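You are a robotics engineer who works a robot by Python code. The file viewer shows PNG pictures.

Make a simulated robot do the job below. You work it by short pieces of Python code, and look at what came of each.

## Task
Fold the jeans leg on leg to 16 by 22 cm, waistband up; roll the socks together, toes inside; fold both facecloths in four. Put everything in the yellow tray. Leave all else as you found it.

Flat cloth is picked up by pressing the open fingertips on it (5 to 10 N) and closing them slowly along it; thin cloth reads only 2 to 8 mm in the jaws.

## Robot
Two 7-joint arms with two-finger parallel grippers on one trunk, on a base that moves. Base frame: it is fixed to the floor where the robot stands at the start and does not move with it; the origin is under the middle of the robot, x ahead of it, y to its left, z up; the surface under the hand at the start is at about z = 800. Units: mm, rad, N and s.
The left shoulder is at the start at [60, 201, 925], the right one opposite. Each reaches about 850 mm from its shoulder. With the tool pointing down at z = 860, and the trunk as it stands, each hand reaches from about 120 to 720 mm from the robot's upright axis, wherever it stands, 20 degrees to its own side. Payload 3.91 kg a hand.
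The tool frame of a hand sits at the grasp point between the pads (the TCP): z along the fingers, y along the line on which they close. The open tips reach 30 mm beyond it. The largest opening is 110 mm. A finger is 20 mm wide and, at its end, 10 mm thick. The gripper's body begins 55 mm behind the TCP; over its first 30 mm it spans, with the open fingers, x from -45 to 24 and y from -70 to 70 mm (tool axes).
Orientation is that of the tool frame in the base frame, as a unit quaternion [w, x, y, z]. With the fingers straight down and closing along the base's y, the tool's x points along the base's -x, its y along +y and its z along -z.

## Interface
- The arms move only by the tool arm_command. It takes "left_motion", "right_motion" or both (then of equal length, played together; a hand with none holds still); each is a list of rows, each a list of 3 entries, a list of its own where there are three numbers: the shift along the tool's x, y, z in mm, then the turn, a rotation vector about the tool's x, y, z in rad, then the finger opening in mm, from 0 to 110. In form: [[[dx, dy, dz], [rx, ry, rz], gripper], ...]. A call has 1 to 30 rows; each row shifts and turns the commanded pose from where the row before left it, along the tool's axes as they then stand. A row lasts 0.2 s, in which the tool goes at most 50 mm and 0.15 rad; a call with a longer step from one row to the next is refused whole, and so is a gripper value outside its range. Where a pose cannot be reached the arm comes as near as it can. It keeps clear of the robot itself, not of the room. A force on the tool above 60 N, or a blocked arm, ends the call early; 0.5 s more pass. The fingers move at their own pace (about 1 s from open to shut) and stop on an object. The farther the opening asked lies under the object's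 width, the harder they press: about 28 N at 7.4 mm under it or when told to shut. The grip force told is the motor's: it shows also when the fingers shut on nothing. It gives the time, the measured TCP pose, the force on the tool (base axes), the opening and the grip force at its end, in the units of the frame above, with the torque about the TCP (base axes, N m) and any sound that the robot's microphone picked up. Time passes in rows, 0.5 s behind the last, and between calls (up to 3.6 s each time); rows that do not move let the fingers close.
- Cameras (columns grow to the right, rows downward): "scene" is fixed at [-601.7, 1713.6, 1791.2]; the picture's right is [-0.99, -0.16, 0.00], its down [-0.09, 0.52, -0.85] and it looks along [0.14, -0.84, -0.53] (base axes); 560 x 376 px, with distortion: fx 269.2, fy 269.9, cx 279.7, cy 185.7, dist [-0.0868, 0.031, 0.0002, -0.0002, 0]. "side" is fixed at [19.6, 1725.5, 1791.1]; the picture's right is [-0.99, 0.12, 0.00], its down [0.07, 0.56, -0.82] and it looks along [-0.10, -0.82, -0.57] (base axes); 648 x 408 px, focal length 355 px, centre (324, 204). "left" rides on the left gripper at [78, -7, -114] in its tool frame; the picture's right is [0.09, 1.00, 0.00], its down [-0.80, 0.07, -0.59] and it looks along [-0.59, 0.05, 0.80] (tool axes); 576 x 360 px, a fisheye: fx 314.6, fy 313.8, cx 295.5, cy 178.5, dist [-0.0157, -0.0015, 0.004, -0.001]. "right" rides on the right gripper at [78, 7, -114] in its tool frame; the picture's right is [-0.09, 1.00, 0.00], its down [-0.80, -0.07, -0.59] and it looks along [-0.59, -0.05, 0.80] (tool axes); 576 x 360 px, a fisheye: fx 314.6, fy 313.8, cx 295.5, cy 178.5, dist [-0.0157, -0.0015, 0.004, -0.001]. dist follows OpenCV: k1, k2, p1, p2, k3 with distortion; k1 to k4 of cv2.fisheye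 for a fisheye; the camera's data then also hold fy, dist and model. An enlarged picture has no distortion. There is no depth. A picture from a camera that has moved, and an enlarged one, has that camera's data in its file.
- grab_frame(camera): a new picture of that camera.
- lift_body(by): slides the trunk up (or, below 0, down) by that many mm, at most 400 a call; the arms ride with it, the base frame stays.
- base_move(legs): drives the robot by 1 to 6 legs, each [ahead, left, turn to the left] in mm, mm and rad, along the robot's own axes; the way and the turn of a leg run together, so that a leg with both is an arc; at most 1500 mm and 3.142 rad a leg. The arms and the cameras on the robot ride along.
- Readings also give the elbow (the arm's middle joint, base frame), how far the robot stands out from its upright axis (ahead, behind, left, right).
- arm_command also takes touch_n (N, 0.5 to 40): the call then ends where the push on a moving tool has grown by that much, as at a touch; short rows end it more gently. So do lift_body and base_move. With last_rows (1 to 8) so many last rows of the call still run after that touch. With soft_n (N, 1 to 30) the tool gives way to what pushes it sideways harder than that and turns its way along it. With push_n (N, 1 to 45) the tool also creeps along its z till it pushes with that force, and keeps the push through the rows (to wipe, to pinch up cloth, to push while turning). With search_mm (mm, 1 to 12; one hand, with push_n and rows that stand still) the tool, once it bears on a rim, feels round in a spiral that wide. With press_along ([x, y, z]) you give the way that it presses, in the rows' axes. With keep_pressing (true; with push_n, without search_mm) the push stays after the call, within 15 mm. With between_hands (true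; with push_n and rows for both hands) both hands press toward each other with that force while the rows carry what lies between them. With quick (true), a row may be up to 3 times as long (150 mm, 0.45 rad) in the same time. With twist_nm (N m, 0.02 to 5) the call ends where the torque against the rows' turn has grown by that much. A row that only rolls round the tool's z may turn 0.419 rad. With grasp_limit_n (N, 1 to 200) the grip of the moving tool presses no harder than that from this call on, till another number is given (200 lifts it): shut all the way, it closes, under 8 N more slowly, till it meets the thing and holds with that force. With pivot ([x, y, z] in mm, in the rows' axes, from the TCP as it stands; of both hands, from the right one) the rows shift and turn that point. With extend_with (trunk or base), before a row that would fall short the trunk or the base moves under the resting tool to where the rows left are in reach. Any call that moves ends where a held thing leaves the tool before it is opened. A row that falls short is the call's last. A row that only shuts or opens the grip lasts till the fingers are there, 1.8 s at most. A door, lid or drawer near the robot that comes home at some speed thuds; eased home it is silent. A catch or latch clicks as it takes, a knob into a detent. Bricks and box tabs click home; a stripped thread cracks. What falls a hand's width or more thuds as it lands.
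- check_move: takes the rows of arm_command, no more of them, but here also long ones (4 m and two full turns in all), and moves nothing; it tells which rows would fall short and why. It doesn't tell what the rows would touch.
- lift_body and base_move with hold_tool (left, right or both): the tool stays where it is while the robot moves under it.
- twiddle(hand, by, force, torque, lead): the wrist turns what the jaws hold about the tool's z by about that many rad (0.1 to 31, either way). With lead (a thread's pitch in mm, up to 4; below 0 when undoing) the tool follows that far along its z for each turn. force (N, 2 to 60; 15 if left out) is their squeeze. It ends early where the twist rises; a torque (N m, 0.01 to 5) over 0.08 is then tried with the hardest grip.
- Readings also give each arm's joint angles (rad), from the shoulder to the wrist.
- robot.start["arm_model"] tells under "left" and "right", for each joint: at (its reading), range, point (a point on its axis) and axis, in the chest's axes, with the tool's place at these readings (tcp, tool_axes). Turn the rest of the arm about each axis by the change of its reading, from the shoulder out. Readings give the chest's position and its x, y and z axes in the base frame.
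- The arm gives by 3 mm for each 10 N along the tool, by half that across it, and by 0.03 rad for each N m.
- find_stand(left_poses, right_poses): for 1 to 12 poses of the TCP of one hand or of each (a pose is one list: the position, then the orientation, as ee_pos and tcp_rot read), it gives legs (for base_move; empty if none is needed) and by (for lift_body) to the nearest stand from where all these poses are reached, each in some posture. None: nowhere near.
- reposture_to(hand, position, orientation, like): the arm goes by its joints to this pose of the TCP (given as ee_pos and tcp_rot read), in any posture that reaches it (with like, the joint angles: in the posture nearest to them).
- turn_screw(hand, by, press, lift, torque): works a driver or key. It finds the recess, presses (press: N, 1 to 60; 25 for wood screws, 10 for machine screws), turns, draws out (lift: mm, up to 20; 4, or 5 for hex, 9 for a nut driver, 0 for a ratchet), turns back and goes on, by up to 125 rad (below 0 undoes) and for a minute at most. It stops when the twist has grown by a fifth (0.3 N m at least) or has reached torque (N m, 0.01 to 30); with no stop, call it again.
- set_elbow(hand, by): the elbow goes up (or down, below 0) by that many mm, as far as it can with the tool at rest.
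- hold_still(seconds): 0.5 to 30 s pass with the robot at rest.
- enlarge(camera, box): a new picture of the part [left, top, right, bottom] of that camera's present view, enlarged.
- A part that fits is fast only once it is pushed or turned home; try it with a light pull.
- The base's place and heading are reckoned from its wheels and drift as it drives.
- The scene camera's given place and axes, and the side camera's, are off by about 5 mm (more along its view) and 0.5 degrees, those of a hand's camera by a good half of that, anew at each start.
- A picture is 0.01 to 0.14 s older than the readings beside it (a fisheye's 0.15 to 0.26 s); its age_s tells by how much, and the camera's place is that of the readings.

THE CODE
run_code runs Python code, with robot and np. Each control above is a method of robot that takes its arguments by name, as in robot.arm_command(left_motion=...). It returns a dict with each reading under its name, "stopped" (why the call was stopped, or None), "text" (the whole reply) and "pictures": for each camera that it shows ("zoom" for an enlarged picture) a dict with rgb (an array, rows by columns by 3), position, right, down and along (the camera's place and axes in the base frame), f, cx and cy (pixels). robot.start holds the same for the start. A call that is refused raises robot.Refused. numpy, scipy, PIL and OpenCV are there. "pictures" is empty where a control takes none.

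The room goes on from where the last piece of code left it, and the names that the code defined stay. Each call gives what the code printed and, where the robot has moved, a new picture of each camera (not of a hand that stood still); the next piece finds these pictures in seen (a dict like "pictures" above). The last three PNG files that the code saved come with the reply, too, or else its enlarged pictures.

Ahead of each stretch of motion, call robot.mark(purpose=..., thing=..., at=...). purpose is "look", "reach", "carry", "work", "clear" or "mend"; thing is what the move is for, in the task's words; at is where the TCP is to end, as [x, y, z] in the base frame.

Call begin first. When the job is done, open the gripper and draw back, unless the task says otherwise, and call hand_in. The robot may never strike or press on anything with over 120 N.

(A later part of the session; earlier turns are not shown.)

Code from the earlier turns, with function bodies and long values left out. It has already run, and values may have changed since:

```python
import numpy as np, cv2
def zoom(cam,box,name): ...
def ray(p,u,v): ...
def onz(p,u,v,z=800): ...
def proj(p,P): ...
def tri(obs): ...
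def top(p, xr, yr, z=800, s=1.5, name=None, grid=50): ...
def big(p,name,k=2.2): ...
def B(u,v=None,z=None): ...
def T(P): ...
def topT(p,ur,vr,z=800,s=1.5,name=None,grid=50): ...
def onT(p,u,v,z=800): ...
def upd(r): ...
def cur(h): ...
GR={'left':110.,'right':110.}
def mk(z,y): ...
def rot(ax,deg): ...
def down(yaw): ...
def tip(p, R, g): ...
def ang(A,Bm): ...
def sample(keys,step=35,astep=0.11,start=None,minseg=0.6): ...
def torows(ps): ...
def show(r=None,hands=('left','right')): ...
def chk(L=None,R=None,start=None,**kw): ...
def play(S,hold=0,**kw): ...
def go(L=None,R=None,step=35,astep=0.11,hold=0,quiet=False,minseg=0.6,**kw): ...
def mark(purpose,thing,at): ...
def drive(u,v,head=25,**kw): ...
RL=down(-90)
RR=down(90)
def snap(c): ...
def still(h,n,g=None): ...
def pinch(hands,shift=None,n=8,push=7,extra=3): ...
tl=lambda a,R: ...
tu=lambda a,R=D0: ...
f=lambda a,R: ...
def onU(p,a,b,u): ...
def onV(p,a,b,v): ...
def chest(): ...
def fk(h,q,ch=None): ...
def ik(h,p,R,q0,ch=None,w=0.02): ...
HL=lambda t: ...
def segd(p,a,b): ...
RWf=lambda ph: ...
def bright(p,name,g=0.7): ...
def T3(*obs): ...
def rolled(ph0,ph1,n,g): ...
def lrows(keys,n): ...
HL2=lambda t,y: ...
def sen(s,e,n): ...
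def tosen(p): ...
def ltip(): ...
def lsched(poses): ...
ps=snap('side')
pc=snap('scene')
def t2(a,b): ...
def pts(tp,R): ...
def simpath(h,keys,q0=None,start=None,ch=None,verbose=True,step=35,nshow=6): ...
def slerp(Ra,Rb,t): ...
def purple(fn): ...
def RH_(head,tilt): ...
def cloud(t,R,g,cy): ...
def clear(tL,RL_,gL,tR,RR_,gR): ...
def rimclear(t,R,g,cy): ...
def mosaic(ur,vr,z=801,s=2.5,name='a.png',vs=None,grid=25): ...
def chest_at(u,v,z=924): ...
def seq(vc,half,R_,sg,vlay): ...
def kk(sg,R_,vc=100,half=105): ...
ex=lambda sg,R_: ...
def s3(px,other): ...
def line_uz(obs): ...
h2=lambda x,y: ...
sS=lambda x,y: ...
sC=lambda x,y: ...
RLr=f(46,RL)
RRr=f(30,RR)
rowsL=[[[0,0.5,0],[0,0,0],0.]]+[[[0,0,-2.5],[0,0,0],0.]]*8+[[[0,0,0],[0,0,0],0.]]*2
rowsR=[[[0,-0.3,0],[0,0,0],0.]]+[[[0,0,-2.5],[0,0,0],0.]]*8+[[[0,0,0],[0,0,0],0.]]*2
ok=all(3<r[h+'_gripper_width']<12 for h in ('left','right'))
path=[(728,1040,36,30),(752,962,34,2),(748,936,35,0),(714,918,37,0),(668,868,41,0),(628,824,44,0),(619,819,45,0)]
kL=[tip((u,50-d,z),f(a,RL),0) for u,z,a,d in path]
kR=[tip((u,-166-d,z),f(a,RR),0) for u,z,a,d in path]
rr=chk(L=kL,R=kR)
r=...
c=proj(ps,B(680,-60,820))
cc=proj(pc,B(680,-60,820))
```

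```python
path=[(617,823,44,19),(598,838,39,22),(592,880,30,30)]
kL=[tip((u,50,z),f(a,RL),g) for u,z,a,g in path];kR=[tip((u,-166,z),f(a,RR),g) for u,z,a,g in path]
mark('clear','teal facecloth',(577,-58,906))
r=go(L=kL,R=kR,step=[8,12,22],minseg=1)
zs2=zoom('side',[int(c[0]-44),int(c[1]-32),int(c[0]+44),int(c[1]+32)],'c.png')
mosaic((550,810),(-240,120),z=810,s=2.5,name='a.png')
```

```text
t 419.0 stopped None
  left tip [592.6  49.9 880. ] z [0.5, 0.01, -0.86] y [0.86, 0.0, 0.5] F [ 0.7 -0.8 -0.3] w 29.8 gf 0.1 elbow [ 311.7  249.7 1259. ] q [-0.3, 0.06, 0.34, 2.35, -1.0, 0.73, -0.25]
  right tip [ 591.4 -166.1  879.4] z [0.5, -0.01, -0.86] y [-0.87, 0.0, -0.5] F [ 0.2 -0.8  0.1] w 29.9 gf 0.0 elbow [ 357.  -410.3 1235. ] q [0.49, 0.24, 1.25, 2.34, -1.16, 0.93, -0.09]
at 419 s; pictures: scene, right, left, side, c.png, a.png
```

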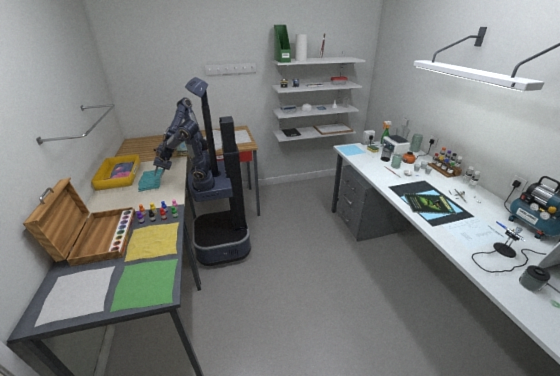

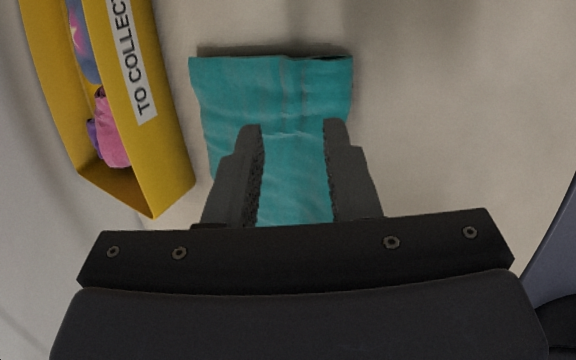

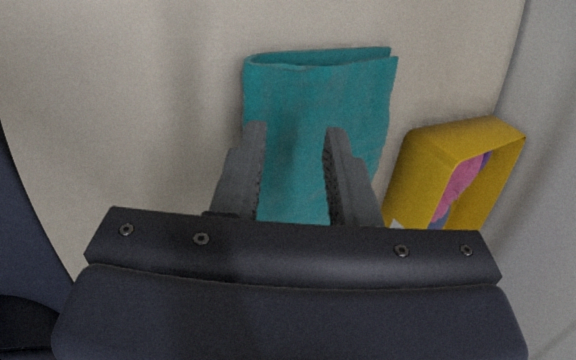

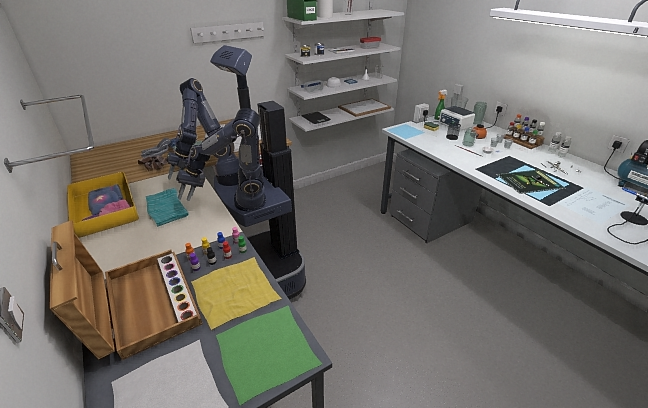

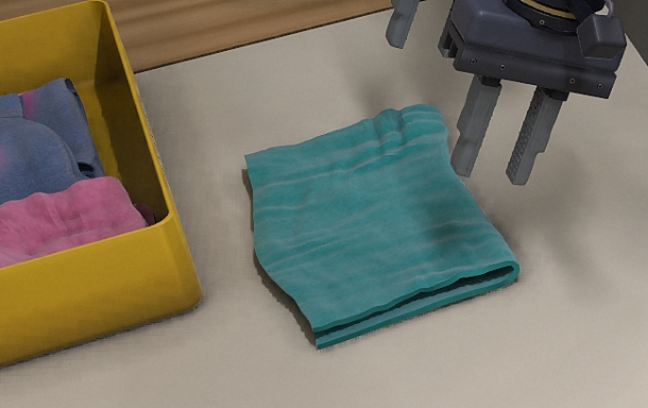

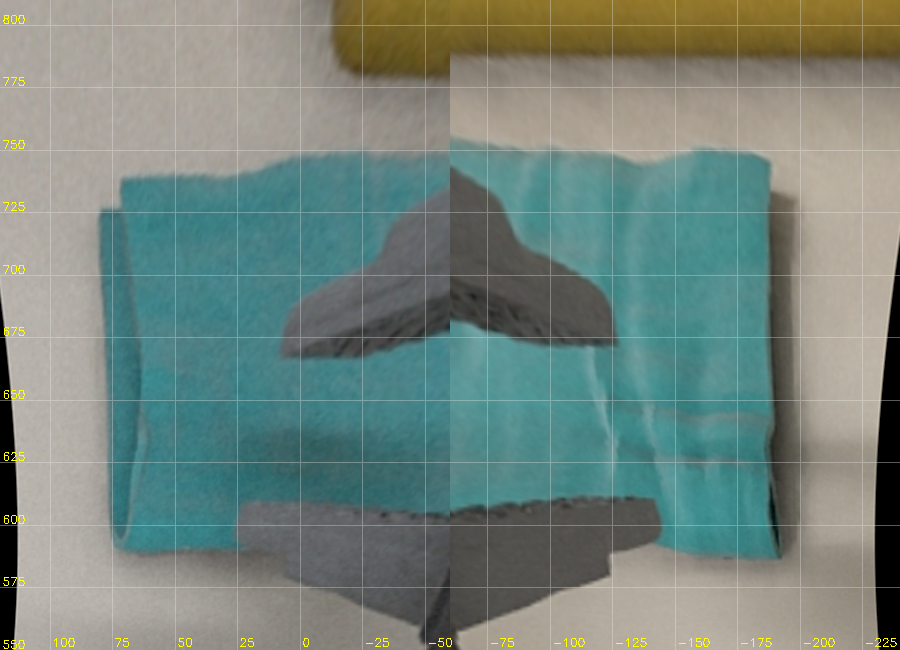

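```python
RP=tu(-7)
kL=[tip((605,150,940),f(36,RL),44),tip((618,220,980),f(42,RL),56),tip((620,232,985),f(42,RL),60)]
kR=[tip((625,-65,885),slerp(cur('right')[1],RP,.6),42),tip((660,44,852),RP,52),tip((663,54,819),RP,52)]
S=sample({'left':kL,'right':kR},[35,35,16])
print([clear(p+30*R[:,2],R,g,p2+30*R2[:,2],R2,g2)[0] for (p,R,g),(p2,R2,g2) in zip(S['left'],S['right'])])
chk(L=kL,R=kR)
mark('reach','teal facecloth',(663,57,838))
r=go(L=kL,R=kR,step=[35,35,16])
r=upd(robot.arm_command(right_motion=still('right',7),push_n=7));show(r,['right'])
zb=zoom('right',[160,30,420,220],'b.png')
```

```text
[122, 112, 102, 93, 85, 77, 70, 67, 64, 62, 64, 66, 65, 61, 56, 56, 54, 54]
16 rows: every row is in reach
t 423.4 stopped None
  left tip [620.  232.6 984.6] z [0.67, -0.01, -0.75] y [0.75, 0.0, 0.67] F [ 0.6 -0.7 -0.2] w 59.8 gf 0.1 elbow [ 158.8  279.  1218. ] q [-0.26, -0.42, -0.22, 2.2, -0.6, 0.67, -1.34]
  right tip [662.6  55.5 819.7] z [-0.0, -0.12, -0.99] y [-0.01, 0.99, -0.12] F [ 0.2 -0.4 -0.2] w 51.8 gf 0.0 elbow [ 568.5 -207.7 1119. ] q [-0.39, 1.11, 0.72, 1.28, -0.92, 1.48, 1.26]
t 425.2 stopped None
  right tip [663.   53.9 805.3] z [-0.0, -0.11, -0.99] y [0.0, 0.99, -0.11] F [-1.7 -1.4  8.7] w 51.7 gf 0.2 elbow [ 571.2 -209.  1114. ] q [-0.38, 1.13, 0.71, 1.3, -0.93, 1.44, 1.27]
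at 425 s; pictures: scene, right, left, side, b.png
```

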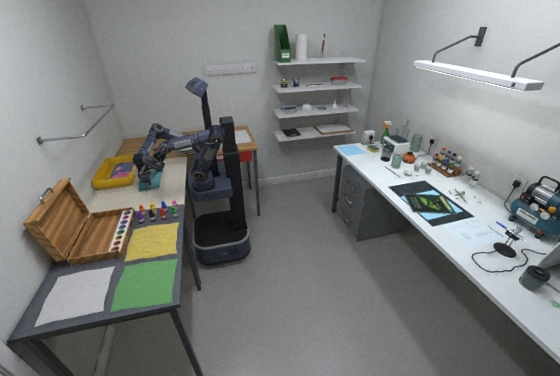

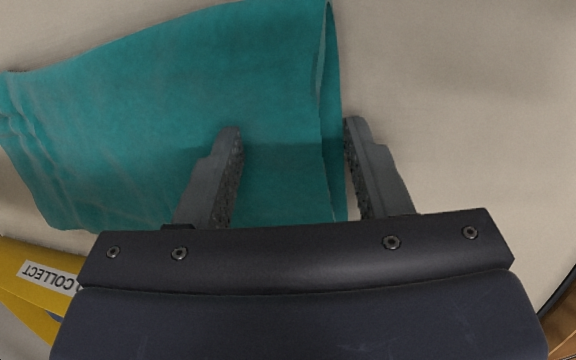

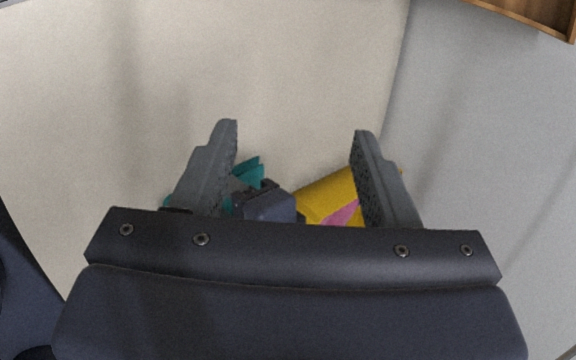

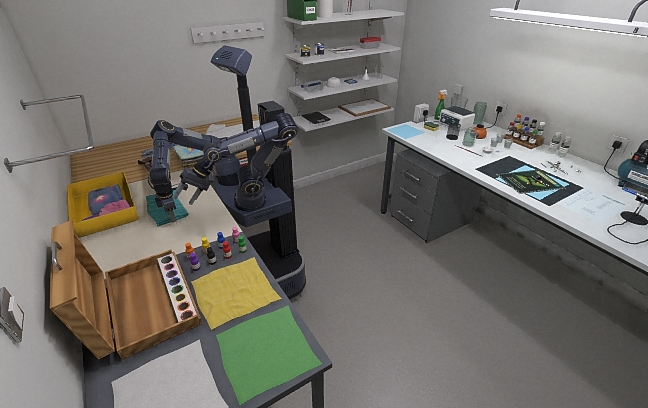

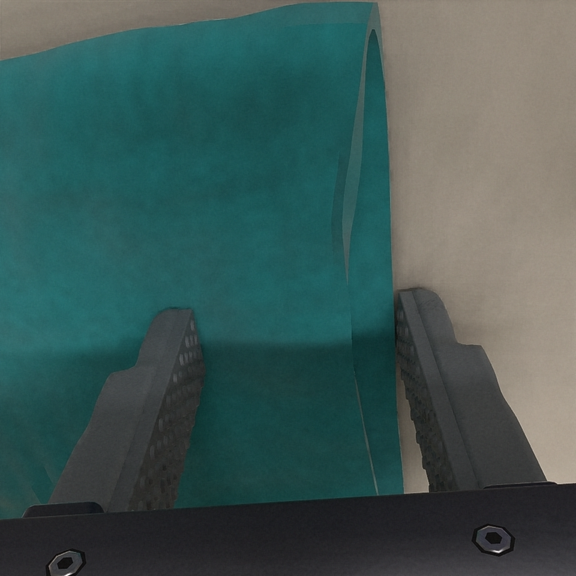

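```python
print(cur('right')); print(GR)
```

```text
(array([663.1,  57.4, 835.1]), array([[-1. ,  0. , -0. ],
       [ 0. ,  1. , -0.1],
       [ 0. , -0.1, -1. ]]), 52.0)
{'left': 60.0, 'right': 52.0}
at 425 s; pictures: none, as the robot has not moved
```

```python
mark('work','teal facecloth: second fold',(663,-135,860))
r=pinch(['right'],{'right':(0,-17,0)})
p,R,g=cur('right'); t0=p+30*R[:,2]; print(t0)
```

```text
t 427.6 stopped None
  right tip [663.1  36.9 805.6] z [0.0, -0.12, -0.99] y [-0.0, 0.99, -0.12] F [-0.6  0.7  6.1] w 8.0 gf 10.6 elbow [ 569.3 -222.5 1121. ] q [-0.34, 1.09, 0.7, 1.35, -0.93, 1.42, 1.26]
[663.1  36.9 805.6]
at 428 s; pictures: scene, right, side
```

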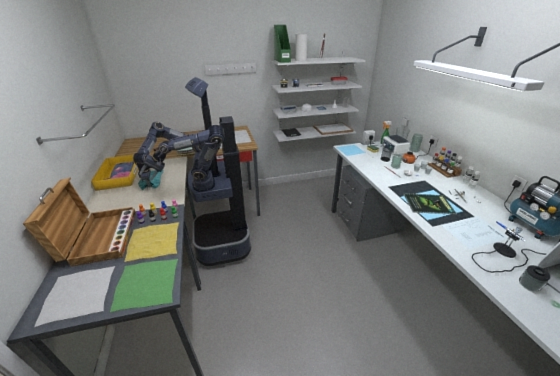

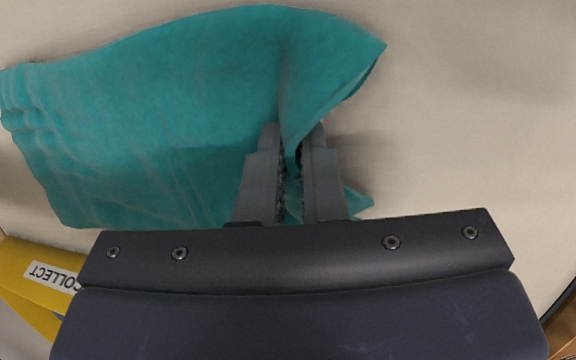

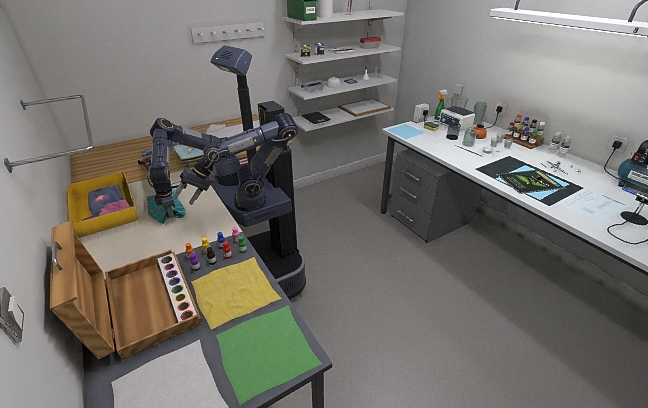

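```python
r=go(R=[tip(t0+[0,-8,22],tu(-3),0),tip(t0+[0,-38,62],tu(6),0),tip((663,-50,884),tu(22),0)],step=[14,22,26])
big(snap('right'),'a.png',1.8); big(snap('left'),'b.png',1.8)
zoom('side',[120,165,230,240],'c.png')
```

```text
t 429.5 stopped None
  right tip [663.3 -51.3 881.2] z [0.0, 0.37, -0.93] y [0.0, 0.93, 0.37] F [ 0.1 -0.2  0.1] w 7.8 gf 10.4 elbow [ 506.3 -404.9 1154. ] q [0.26, 0.74, 1.02, 1.72, -0.69, 1.07, 0.98]
at 430 s; pictures: scene, right, side, a.png, b.png, c.png
```

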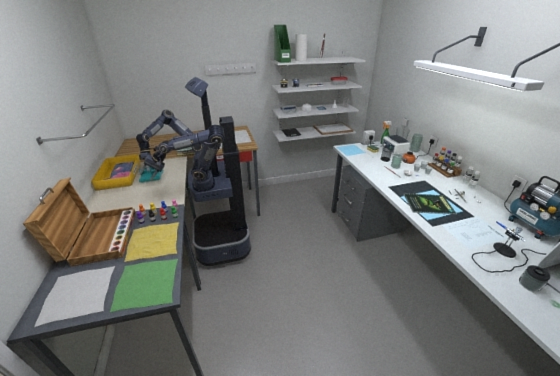

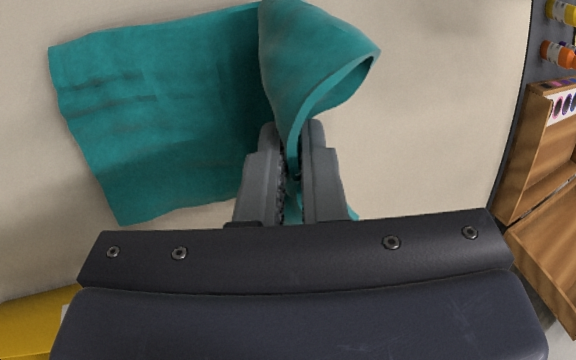

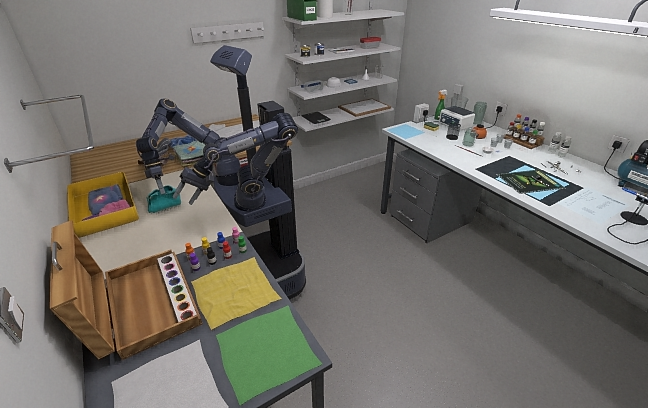

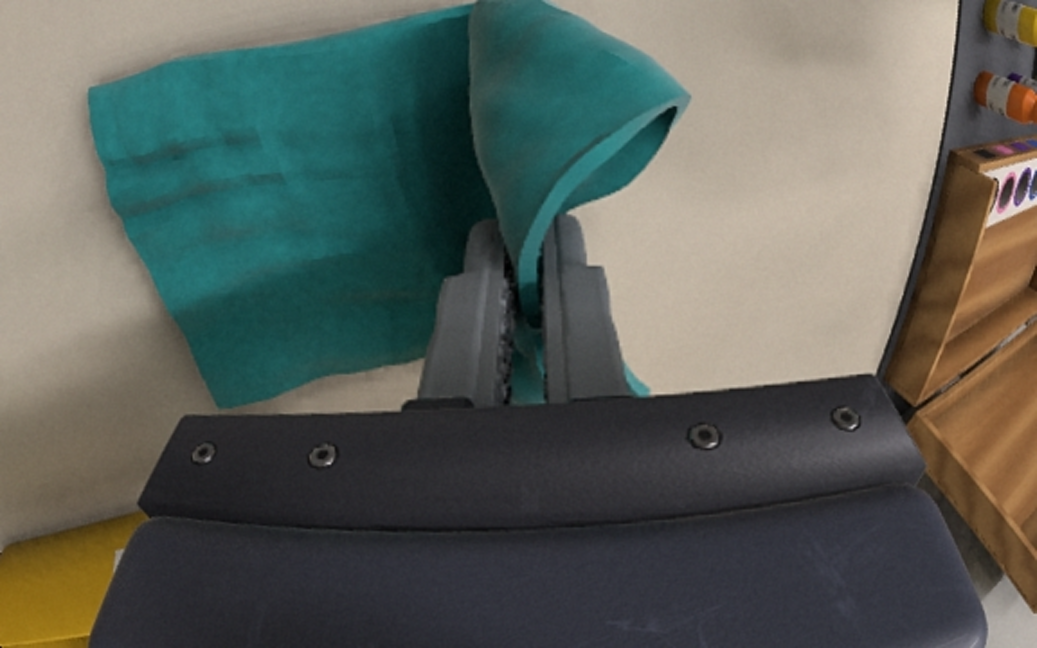

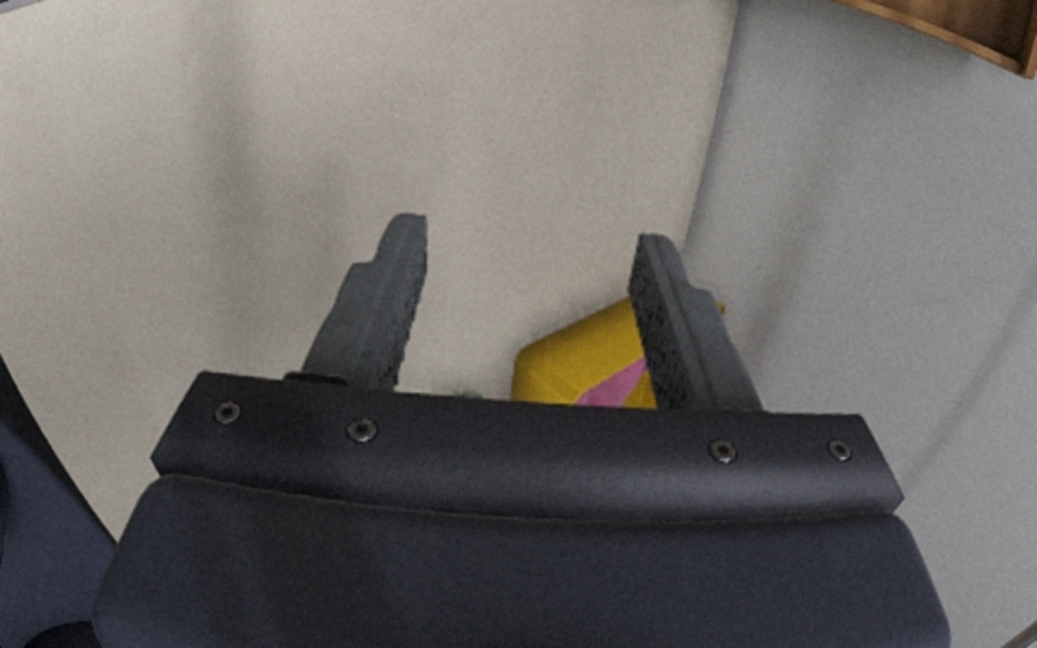

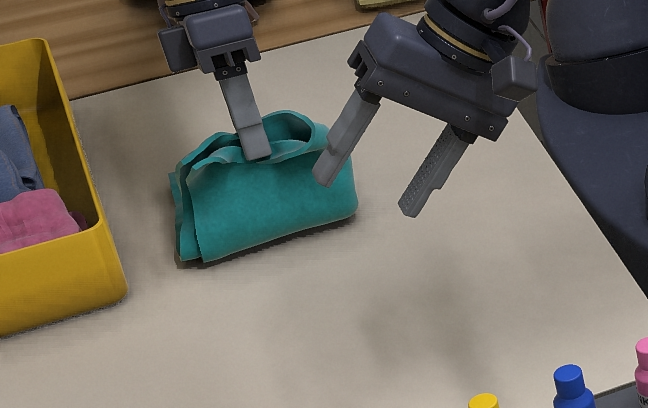

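```python
pr=snap('right')
for q in [(49,48),(58,95),(83,155),(122,226)]: print(onT(pr,q[0],q[1],805))
r=go(R=[tip((664,-100,866),tu(39),0),tip((665,-135,835),tu(49),0)],step=[24,16])
big(snap('right'),'a.png',1.8)
zoom('side',[120,165,230,240],'c.png')
```

```text
[ 588.3 -184.8  805. ]
[ 621.5 -189.3  805. ]
[ 670.5 -188.9  805. ]
[ 743. -187.  805.]
t 431.6 stopped None
  right tip [ 664.8 -135.   834.4] z [-0.01, 0.75, -0.66] y [0.0, 0.66, 0.75] F [ 0.7 -0.8  0.2] w 7.8 gf 10.5 elbow [ 454.9 -536.5 1044. ] q [0.91, 0.96, 1.26, 1.88, -0.54, 0.86, 0.47]
at 432 s; pictures: scene, right, side, a.png, c.png
```

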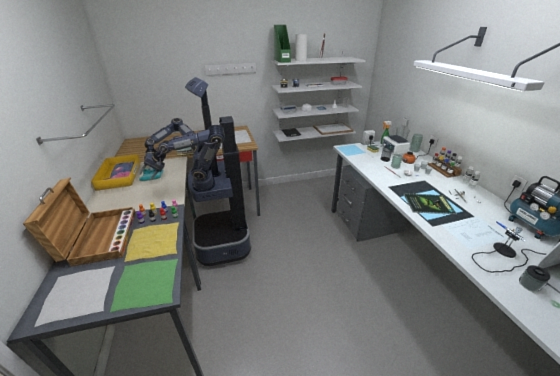

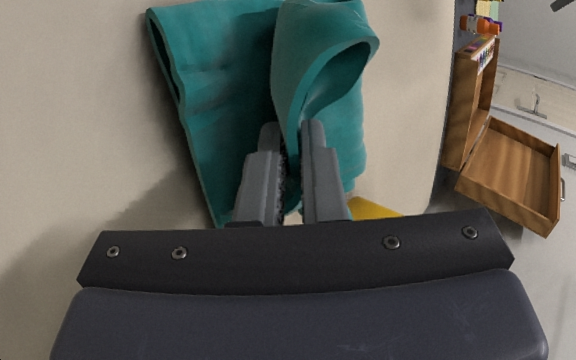

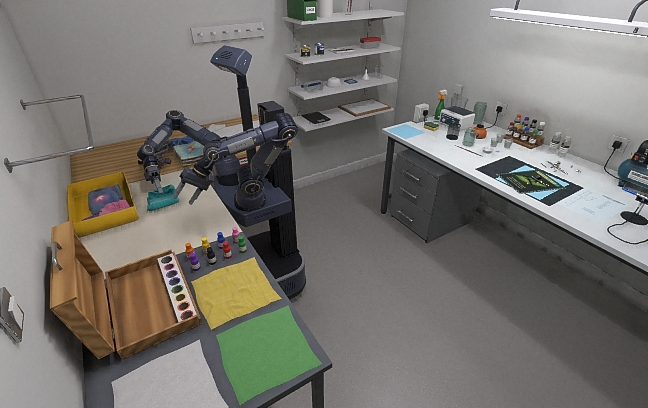

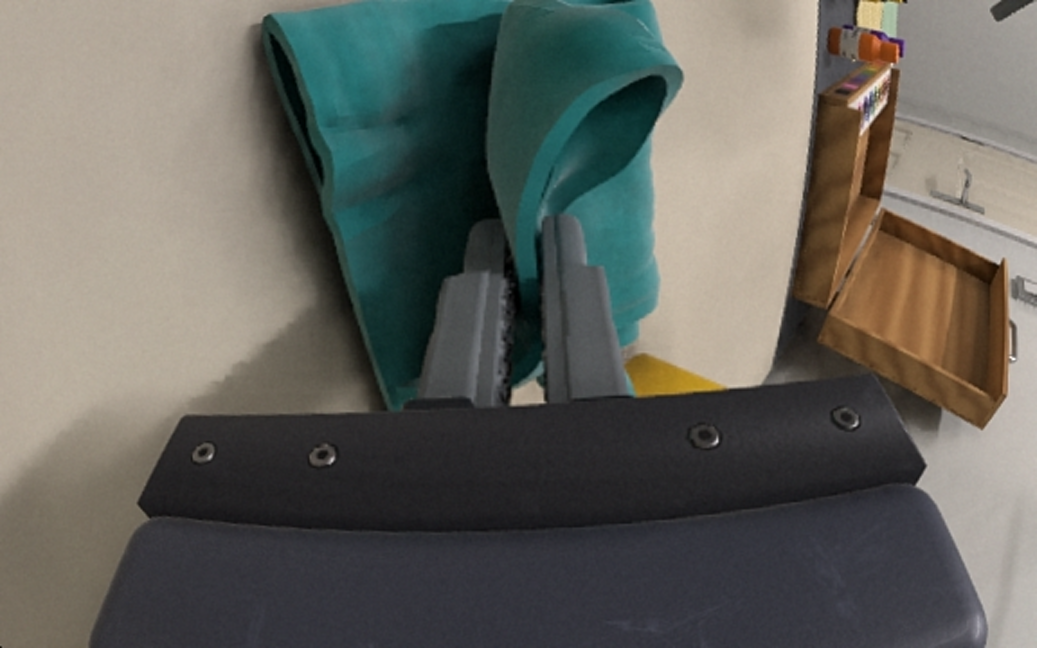

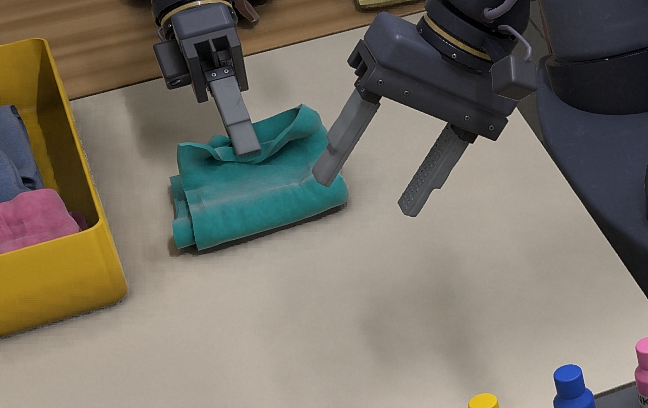

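```python
z=zoom('side',[135,178,190,218],'c.png')
print(z['rgb'].shape)
pr=snap('right')
a=topT(z,(560,780),(-220,0),812,3,'b.png',25)
a=topT(pr,(560,780),(-220,0),812,3,'a.png',25)
```

```text
(408, 648, 3)
at 432 s; pictures: c.png, b.png, a.png
```

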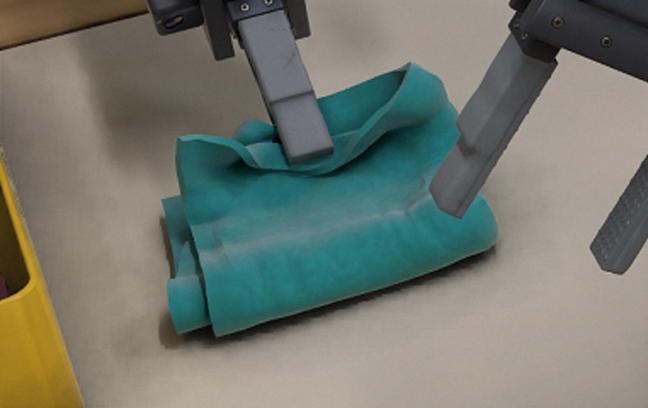

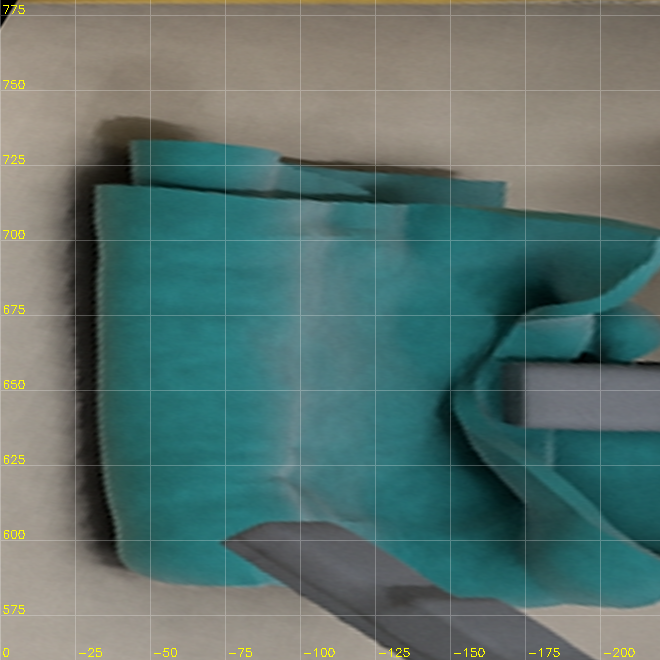

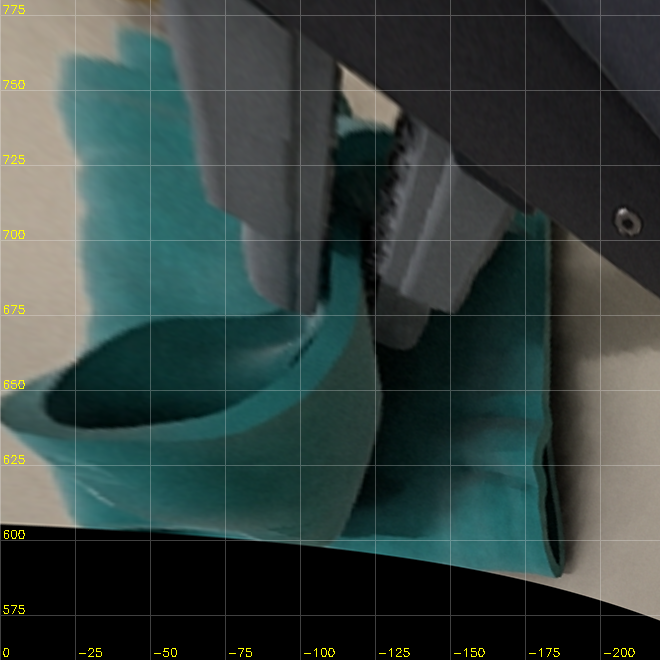

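```python
try: print(T3([(z,410,65),(pr,378,42)]))
except Exception as e: print(e)
z2=zoom('right',[230,0,410,230],'a.png')
z3=zoom('side',[148,181,176,201],'b.png')
z4=zoom('scene',[132,160,172,188],'c.png')
```

```text
not enough values to unpack (expected 3, got 2)
at 432 s; pictures: a.png, b.png, c.png
```

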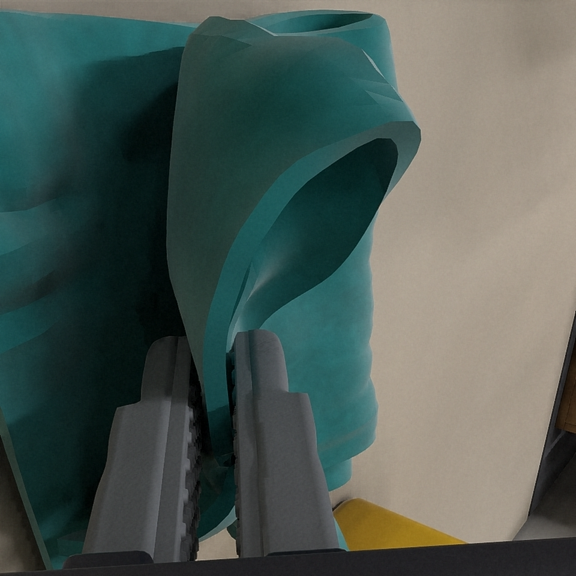

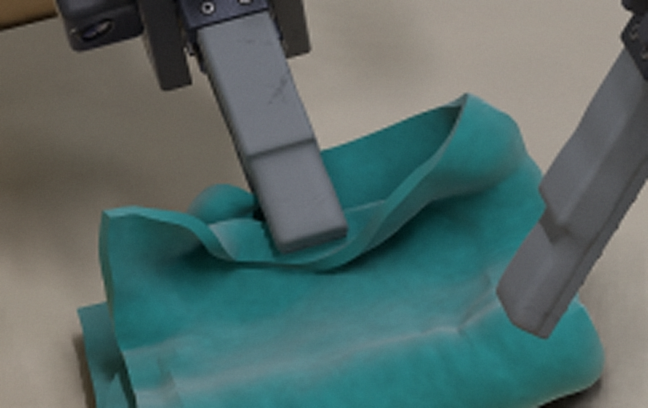

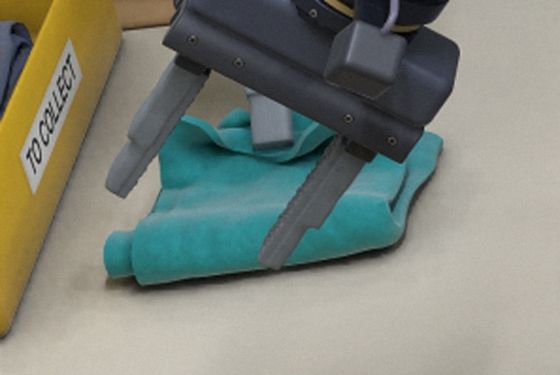

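```python
mark('clear','teal facecloth',(665,-233,885))
r=go(R=[tip((665,-139,839),tu(49),22),tip((665,-157,841),tu(49),28),tip((665,-191,843),tu(49),30),tip((665,-214,862),tu(40),40)],step=[8,6,9,14],minseg=1,hold=1)
pr=snap('right')
z=zoom('side',[135,178,190,218],'c.png')
topT(pr,(560,780),(-230,0),814,3,'a.png',25)
big(pr,'b.png',1.8)
```

```text
t 434.0 stopped None
  right tip [ 664.3 -214.5  861.9] z [0.0, 0.65, -0.76] y [-0.0, 0.76, 0.65] F [ 0.  -0.7  0. ] w 39.8 gf 0.1 elbow [ 408.5 -543.6 1083. ] q [1.05, 0.82, 1.34, 1.81, -0.51, 1.08, 0.4]
at 434 s; pictures: scene, right, side, c.png, a.png, b.png
```

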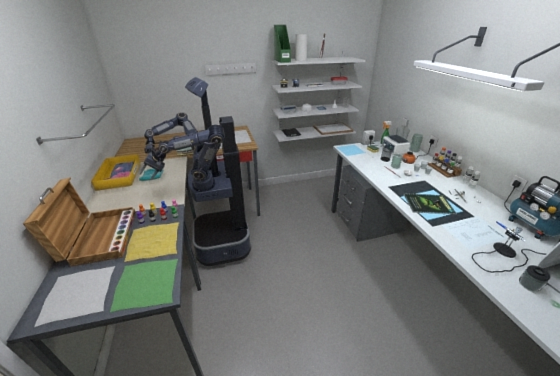

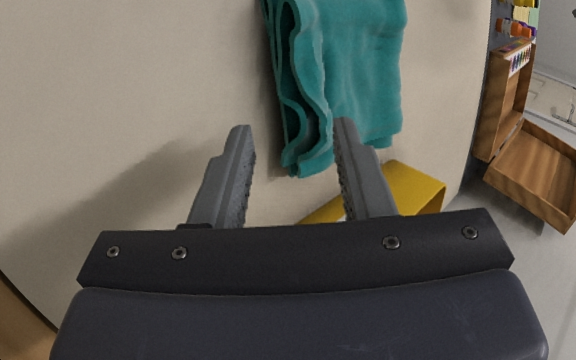

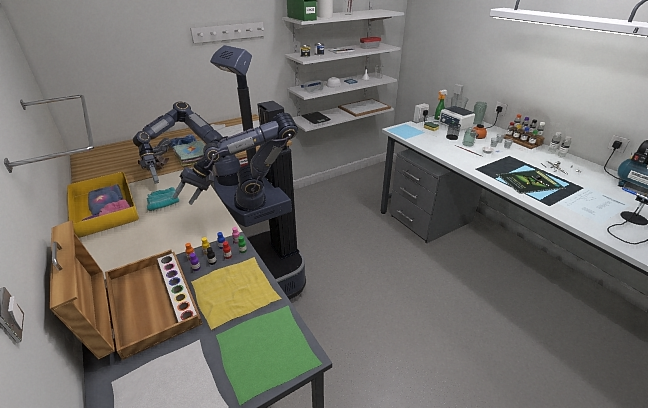

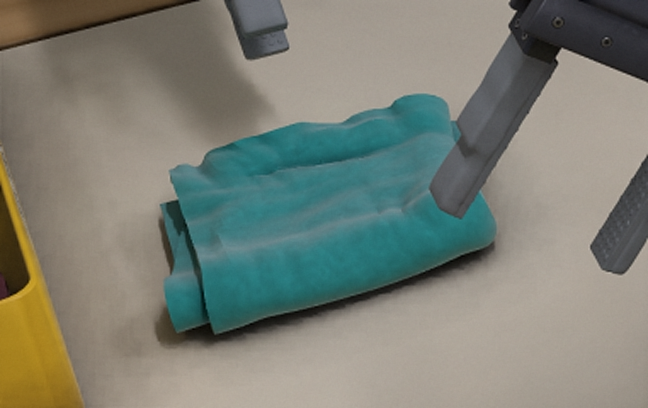

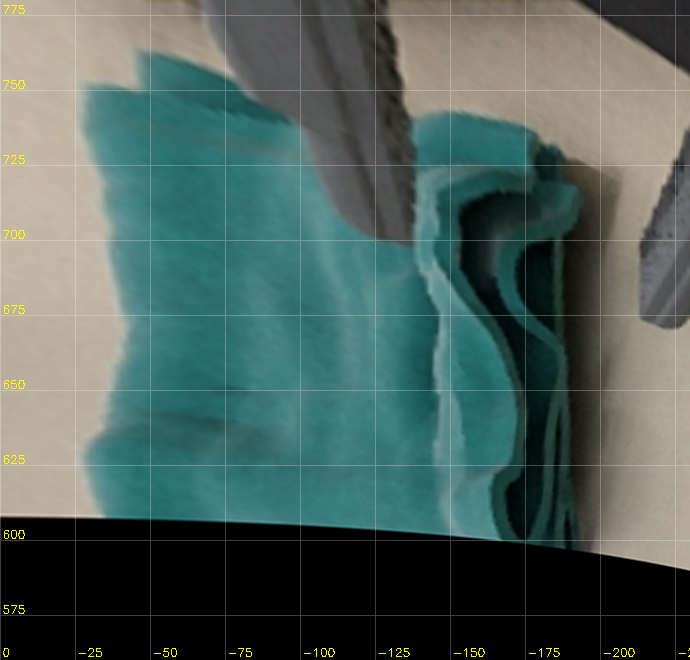

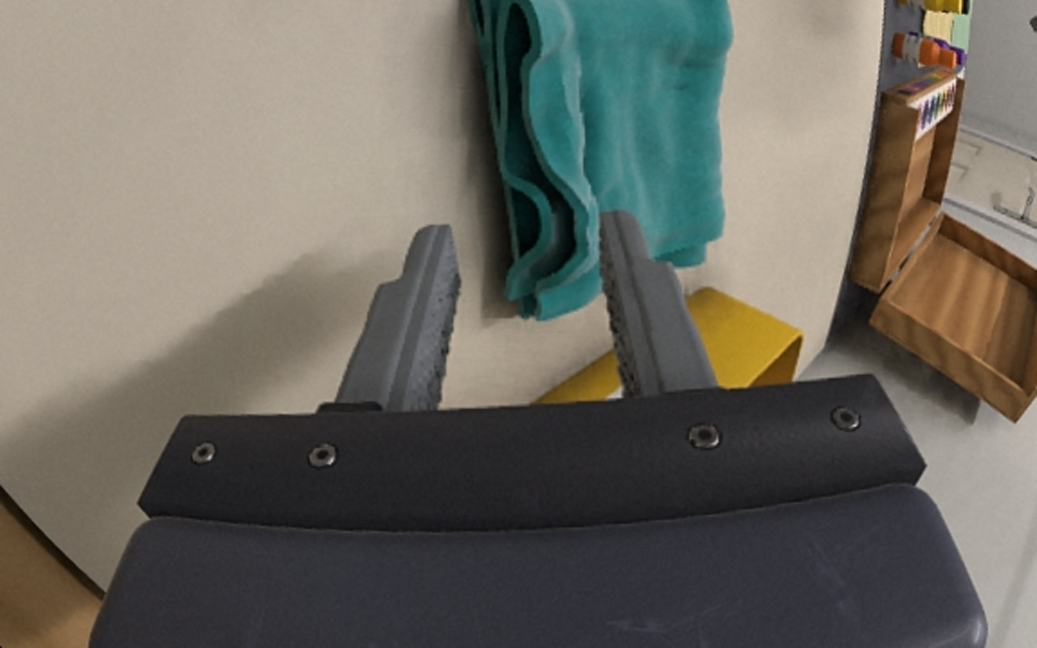

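```python
z2=zoom('right',[240,0,420,200],'a.png')
z4=zoom('scene',[132,160,172,188],'c.png')
z3=zoom('side',[140,184,176,208],'b.png')
```

```text
at 434 s; pictures: a.png, c.png, b.png
```

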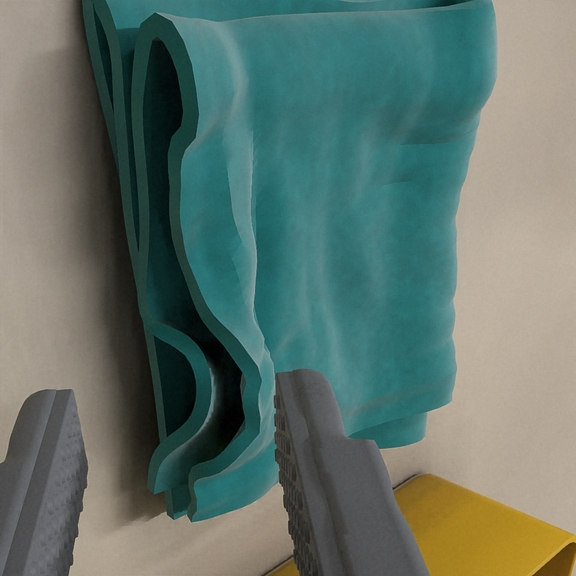

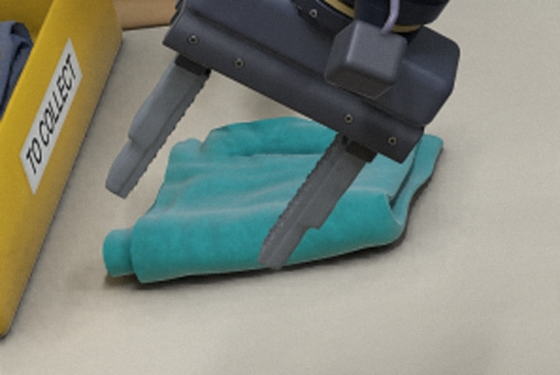

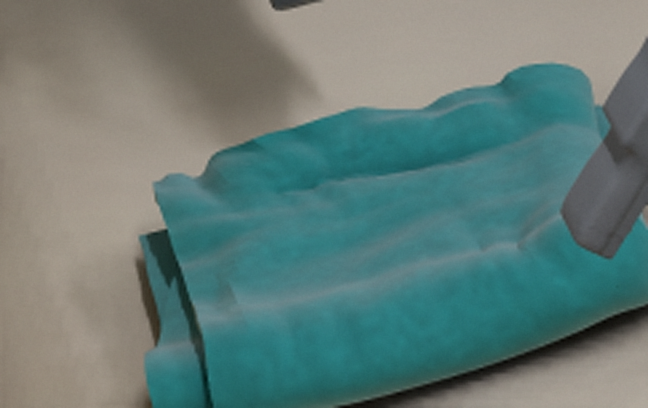

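```python
print('cam',T(pr['position']))
# edge points in wrist zoom, assumed on the plane v=-184
def onV(p,px,py,v):
    a=onT(p,px,py,800.);c=T(p['position']);a=np.array(a);return (c+(a-c)*(v-c[1])/(a[1]-c[1])).round(0)
for n,q in dict(bot_near=(85,0),bot_mid=(148,340),bot_far=(168,515),top_near=(158,14),top1=(195,130),top2=(182,220),top_hump=(260,380),top_far=(192,520),in_hump=(210,390)).items():
    print(n,onT(z2,q[0],q[1],802),onV(z2,q[0],q[1],-187),onV(z2,q[0],q[1],-178))
print(T3((z2,158,14),(z3,560,66)))
print(T3((z2,203,505),(z3,156,183)))
print(T3((z2,260,380),(z3,230,147)))
```

```text
cam [ 586.  -301.7  976. ]
bot_near [ 591.5 -184.1  802. ] [ 591. -187.  806.] [ 592. -178.  793.]
bot_mid [ 675.7 -178.2  802. ] [ 669. -187.  814.] [ 676. -178.  802.]
bot_far [ 740.1 -178.8  802. ] [ 730. -187.  814.] [ 741. -178.  801.]
top_near [ 596.2 -163.4  802. ] [ 594. -187.  832.] [ 595. -178.  820.]
top1 [ 623.4 -154.2  802. ] [ 615. -187.  841.] [ 617. -178.  830.]
top2 [ 645.2 -161.4  802. ] [ 634. -187.  834.] [ 638. -178.  823.]
top_hump [ 706.3 -132.5  802. ] [ 668. -187.  858.] [ 674. -178.  849.]
top_far [ 747.8 -168.6  802. ] [ 725. -187.  826.] [ 736. -178.  814.]
in_hump [ 701.1 -155.6  802. ] [ 676. -187.  839.] [ 683. -178.  829.]
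([591.0, -179.0, 823.0], [3.5, 3.5])
([716.0, -181.0, 823.0], [6.6, 6.6])
([687.0, -163.0, 833.0], [1.8, 1.8])
at 434 s; pictures: none, as the robot has not moved
```

```python
E=-183;u=660
mark('reach','folded teal facecloth',(u,E+19,843))
r=go(R=[tip((u,E-12,836),tu(34),60),tip((u,E+3,828),tu(33),60),tip((u,E+19,825),tu(32),58),tip((u,E+25,815),tu(11),56)],step=[16,12,10,8])
r=upd(robot.arm_command(right_motion=still('right',6),push_n=9));show(r,['right'])
z2=zoom('right',[180,0,440,230],'a.png')
z=zoom('side',[135,178,190,218],'c.png')
```

```text
t 436.6 stopped None
  right tip [ 660.5 -157.6  815.2] z [0.0, 0.19, -0.98] y [-0.0, 0.98, 0.19] F [ 0.3 -0.8  0.1] w 55.8 gf 0.0 elbow [ 485.4 -440.4 1147. ] q [0.44, 0.71, 0.96, 1.85, -0.83, 1.09, 0.89]
t 438.0 stopped None
  right tip [ 660.9 -156.   807. ] z [0.0, 0.19, -0.98] y [-0.0, 0.98, 0.19] F [-0.  -2.2  7.3] w 55.7 gf 0.0 elbow [ 490.3 -439.4 1144. ] q [0.44, 0.73, 0.95, 1.85, -0.85, 1.08, 0.9]
at 438 s; pictures: scene, right, side, a.png, c.png
```

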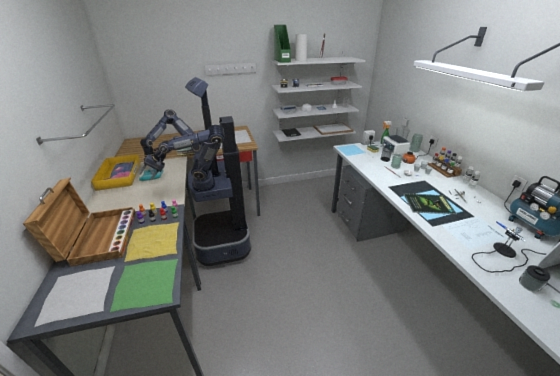

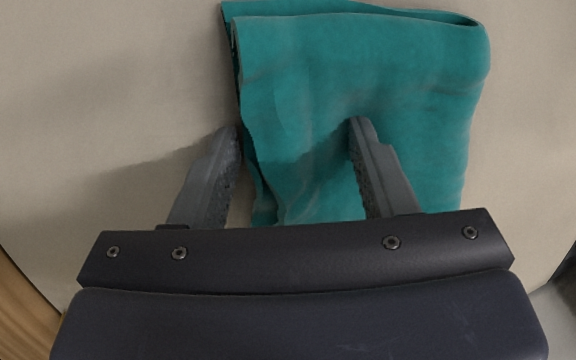

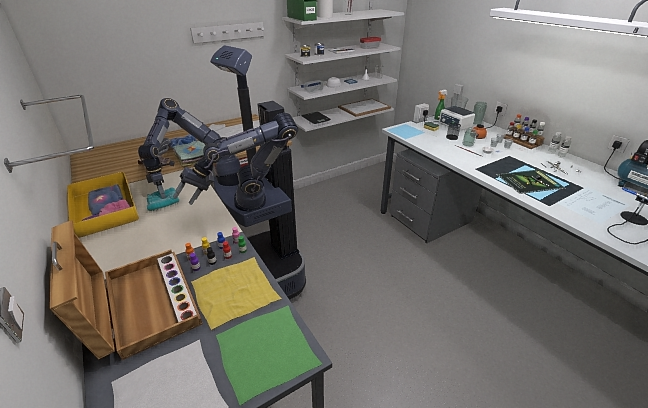

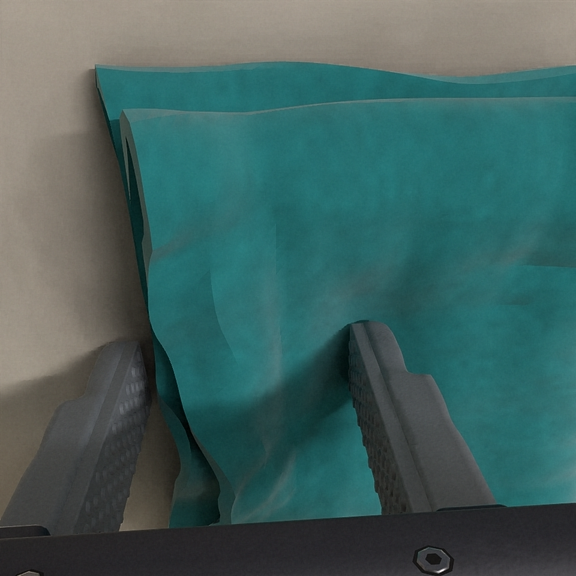

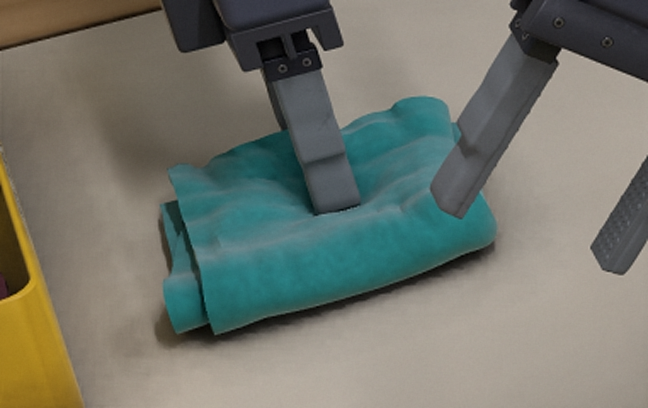

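```python
r=pinch(['right'],{'right':(0,16,0)},push=9)
p,R,g=cur('right'); t0=p+30*R[:,2]
z2=zoom('right',[180,0,440,230],'a.png')
z=zoom('side',[135,178,190,218],'c.png')
```

```text
t 440.4 stopped None
  right tip [ 660.2 -140.1  810.4] z [0.0, 0.19, -0.98] y [-0.0, 0.98, 0.19] F [-1.1 -2.5  9.9] w 13.0 gf 26.4 elbow [ 496.7 -430.2 1145. ] q [0.39, 0.74, 0.94, 1.84, -0.84, 1.08, 0.94]
at 441 s; pictures: scene, right, side, a.png, c.png
```

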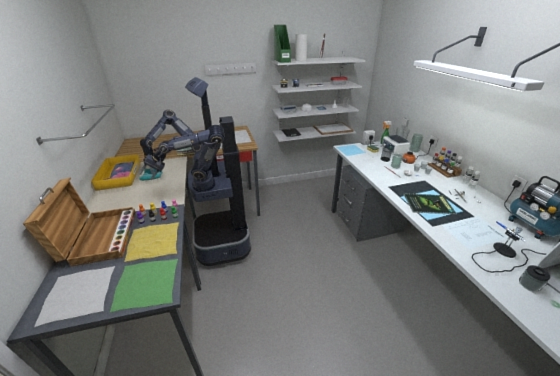

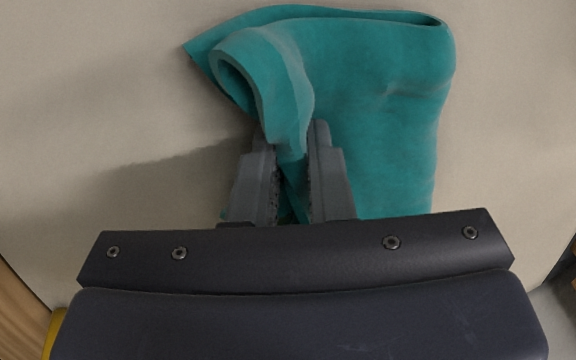

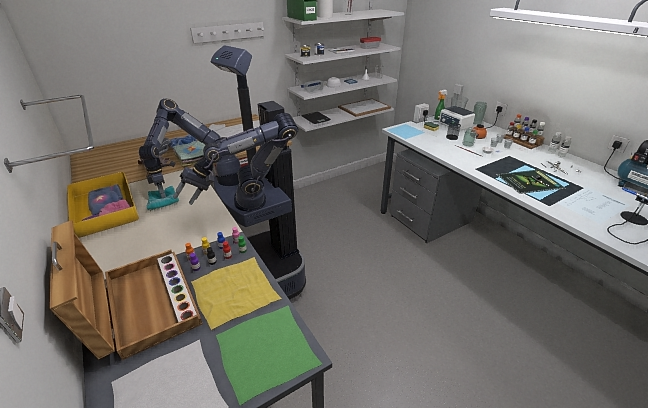

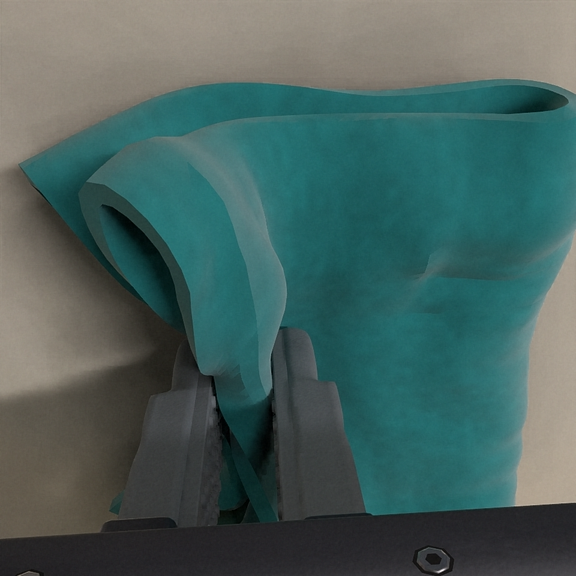

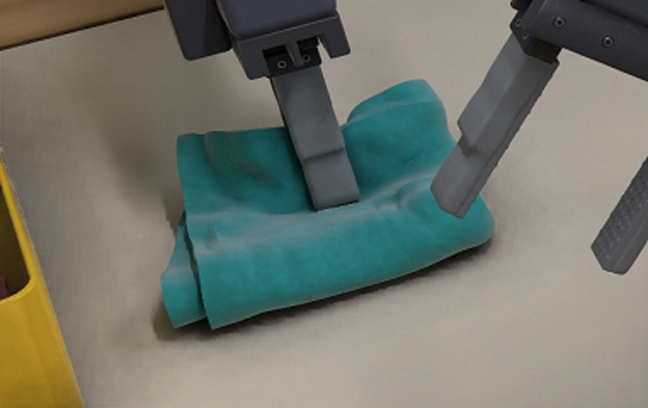

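```python
mark('carry','folded teal facecloth',(875,-130,890))
r=go(R=[tip(t0+[0,6,22],tu(13),0),tip(t0+[0,20,52],tu(17),0)],step=[12,18])
z2=zoom('right',[180,0,440,230],'a.png')
z4=zoom('scene',[132,155,172,185],'b.png')
z=zoom('side',[135,175,190,215],'c.png')
```

```text
t 442.0 stopped None
  right tip [ 660.9 -120.   860. ] z [-0.0, 0.29, -0.96] y [0.0, 0.96, 0.29] F [ 0.7 -0.2  0. ] w 12.1 gf 23.3 elbow [ 481.2 -435.1 1156. ] q [0.42, 0.68, 1.03, 1.79, -0.7, 1.11, 0.88]
at 442 s; pictures: scene, right, side, a.png, b.png, c.png
```

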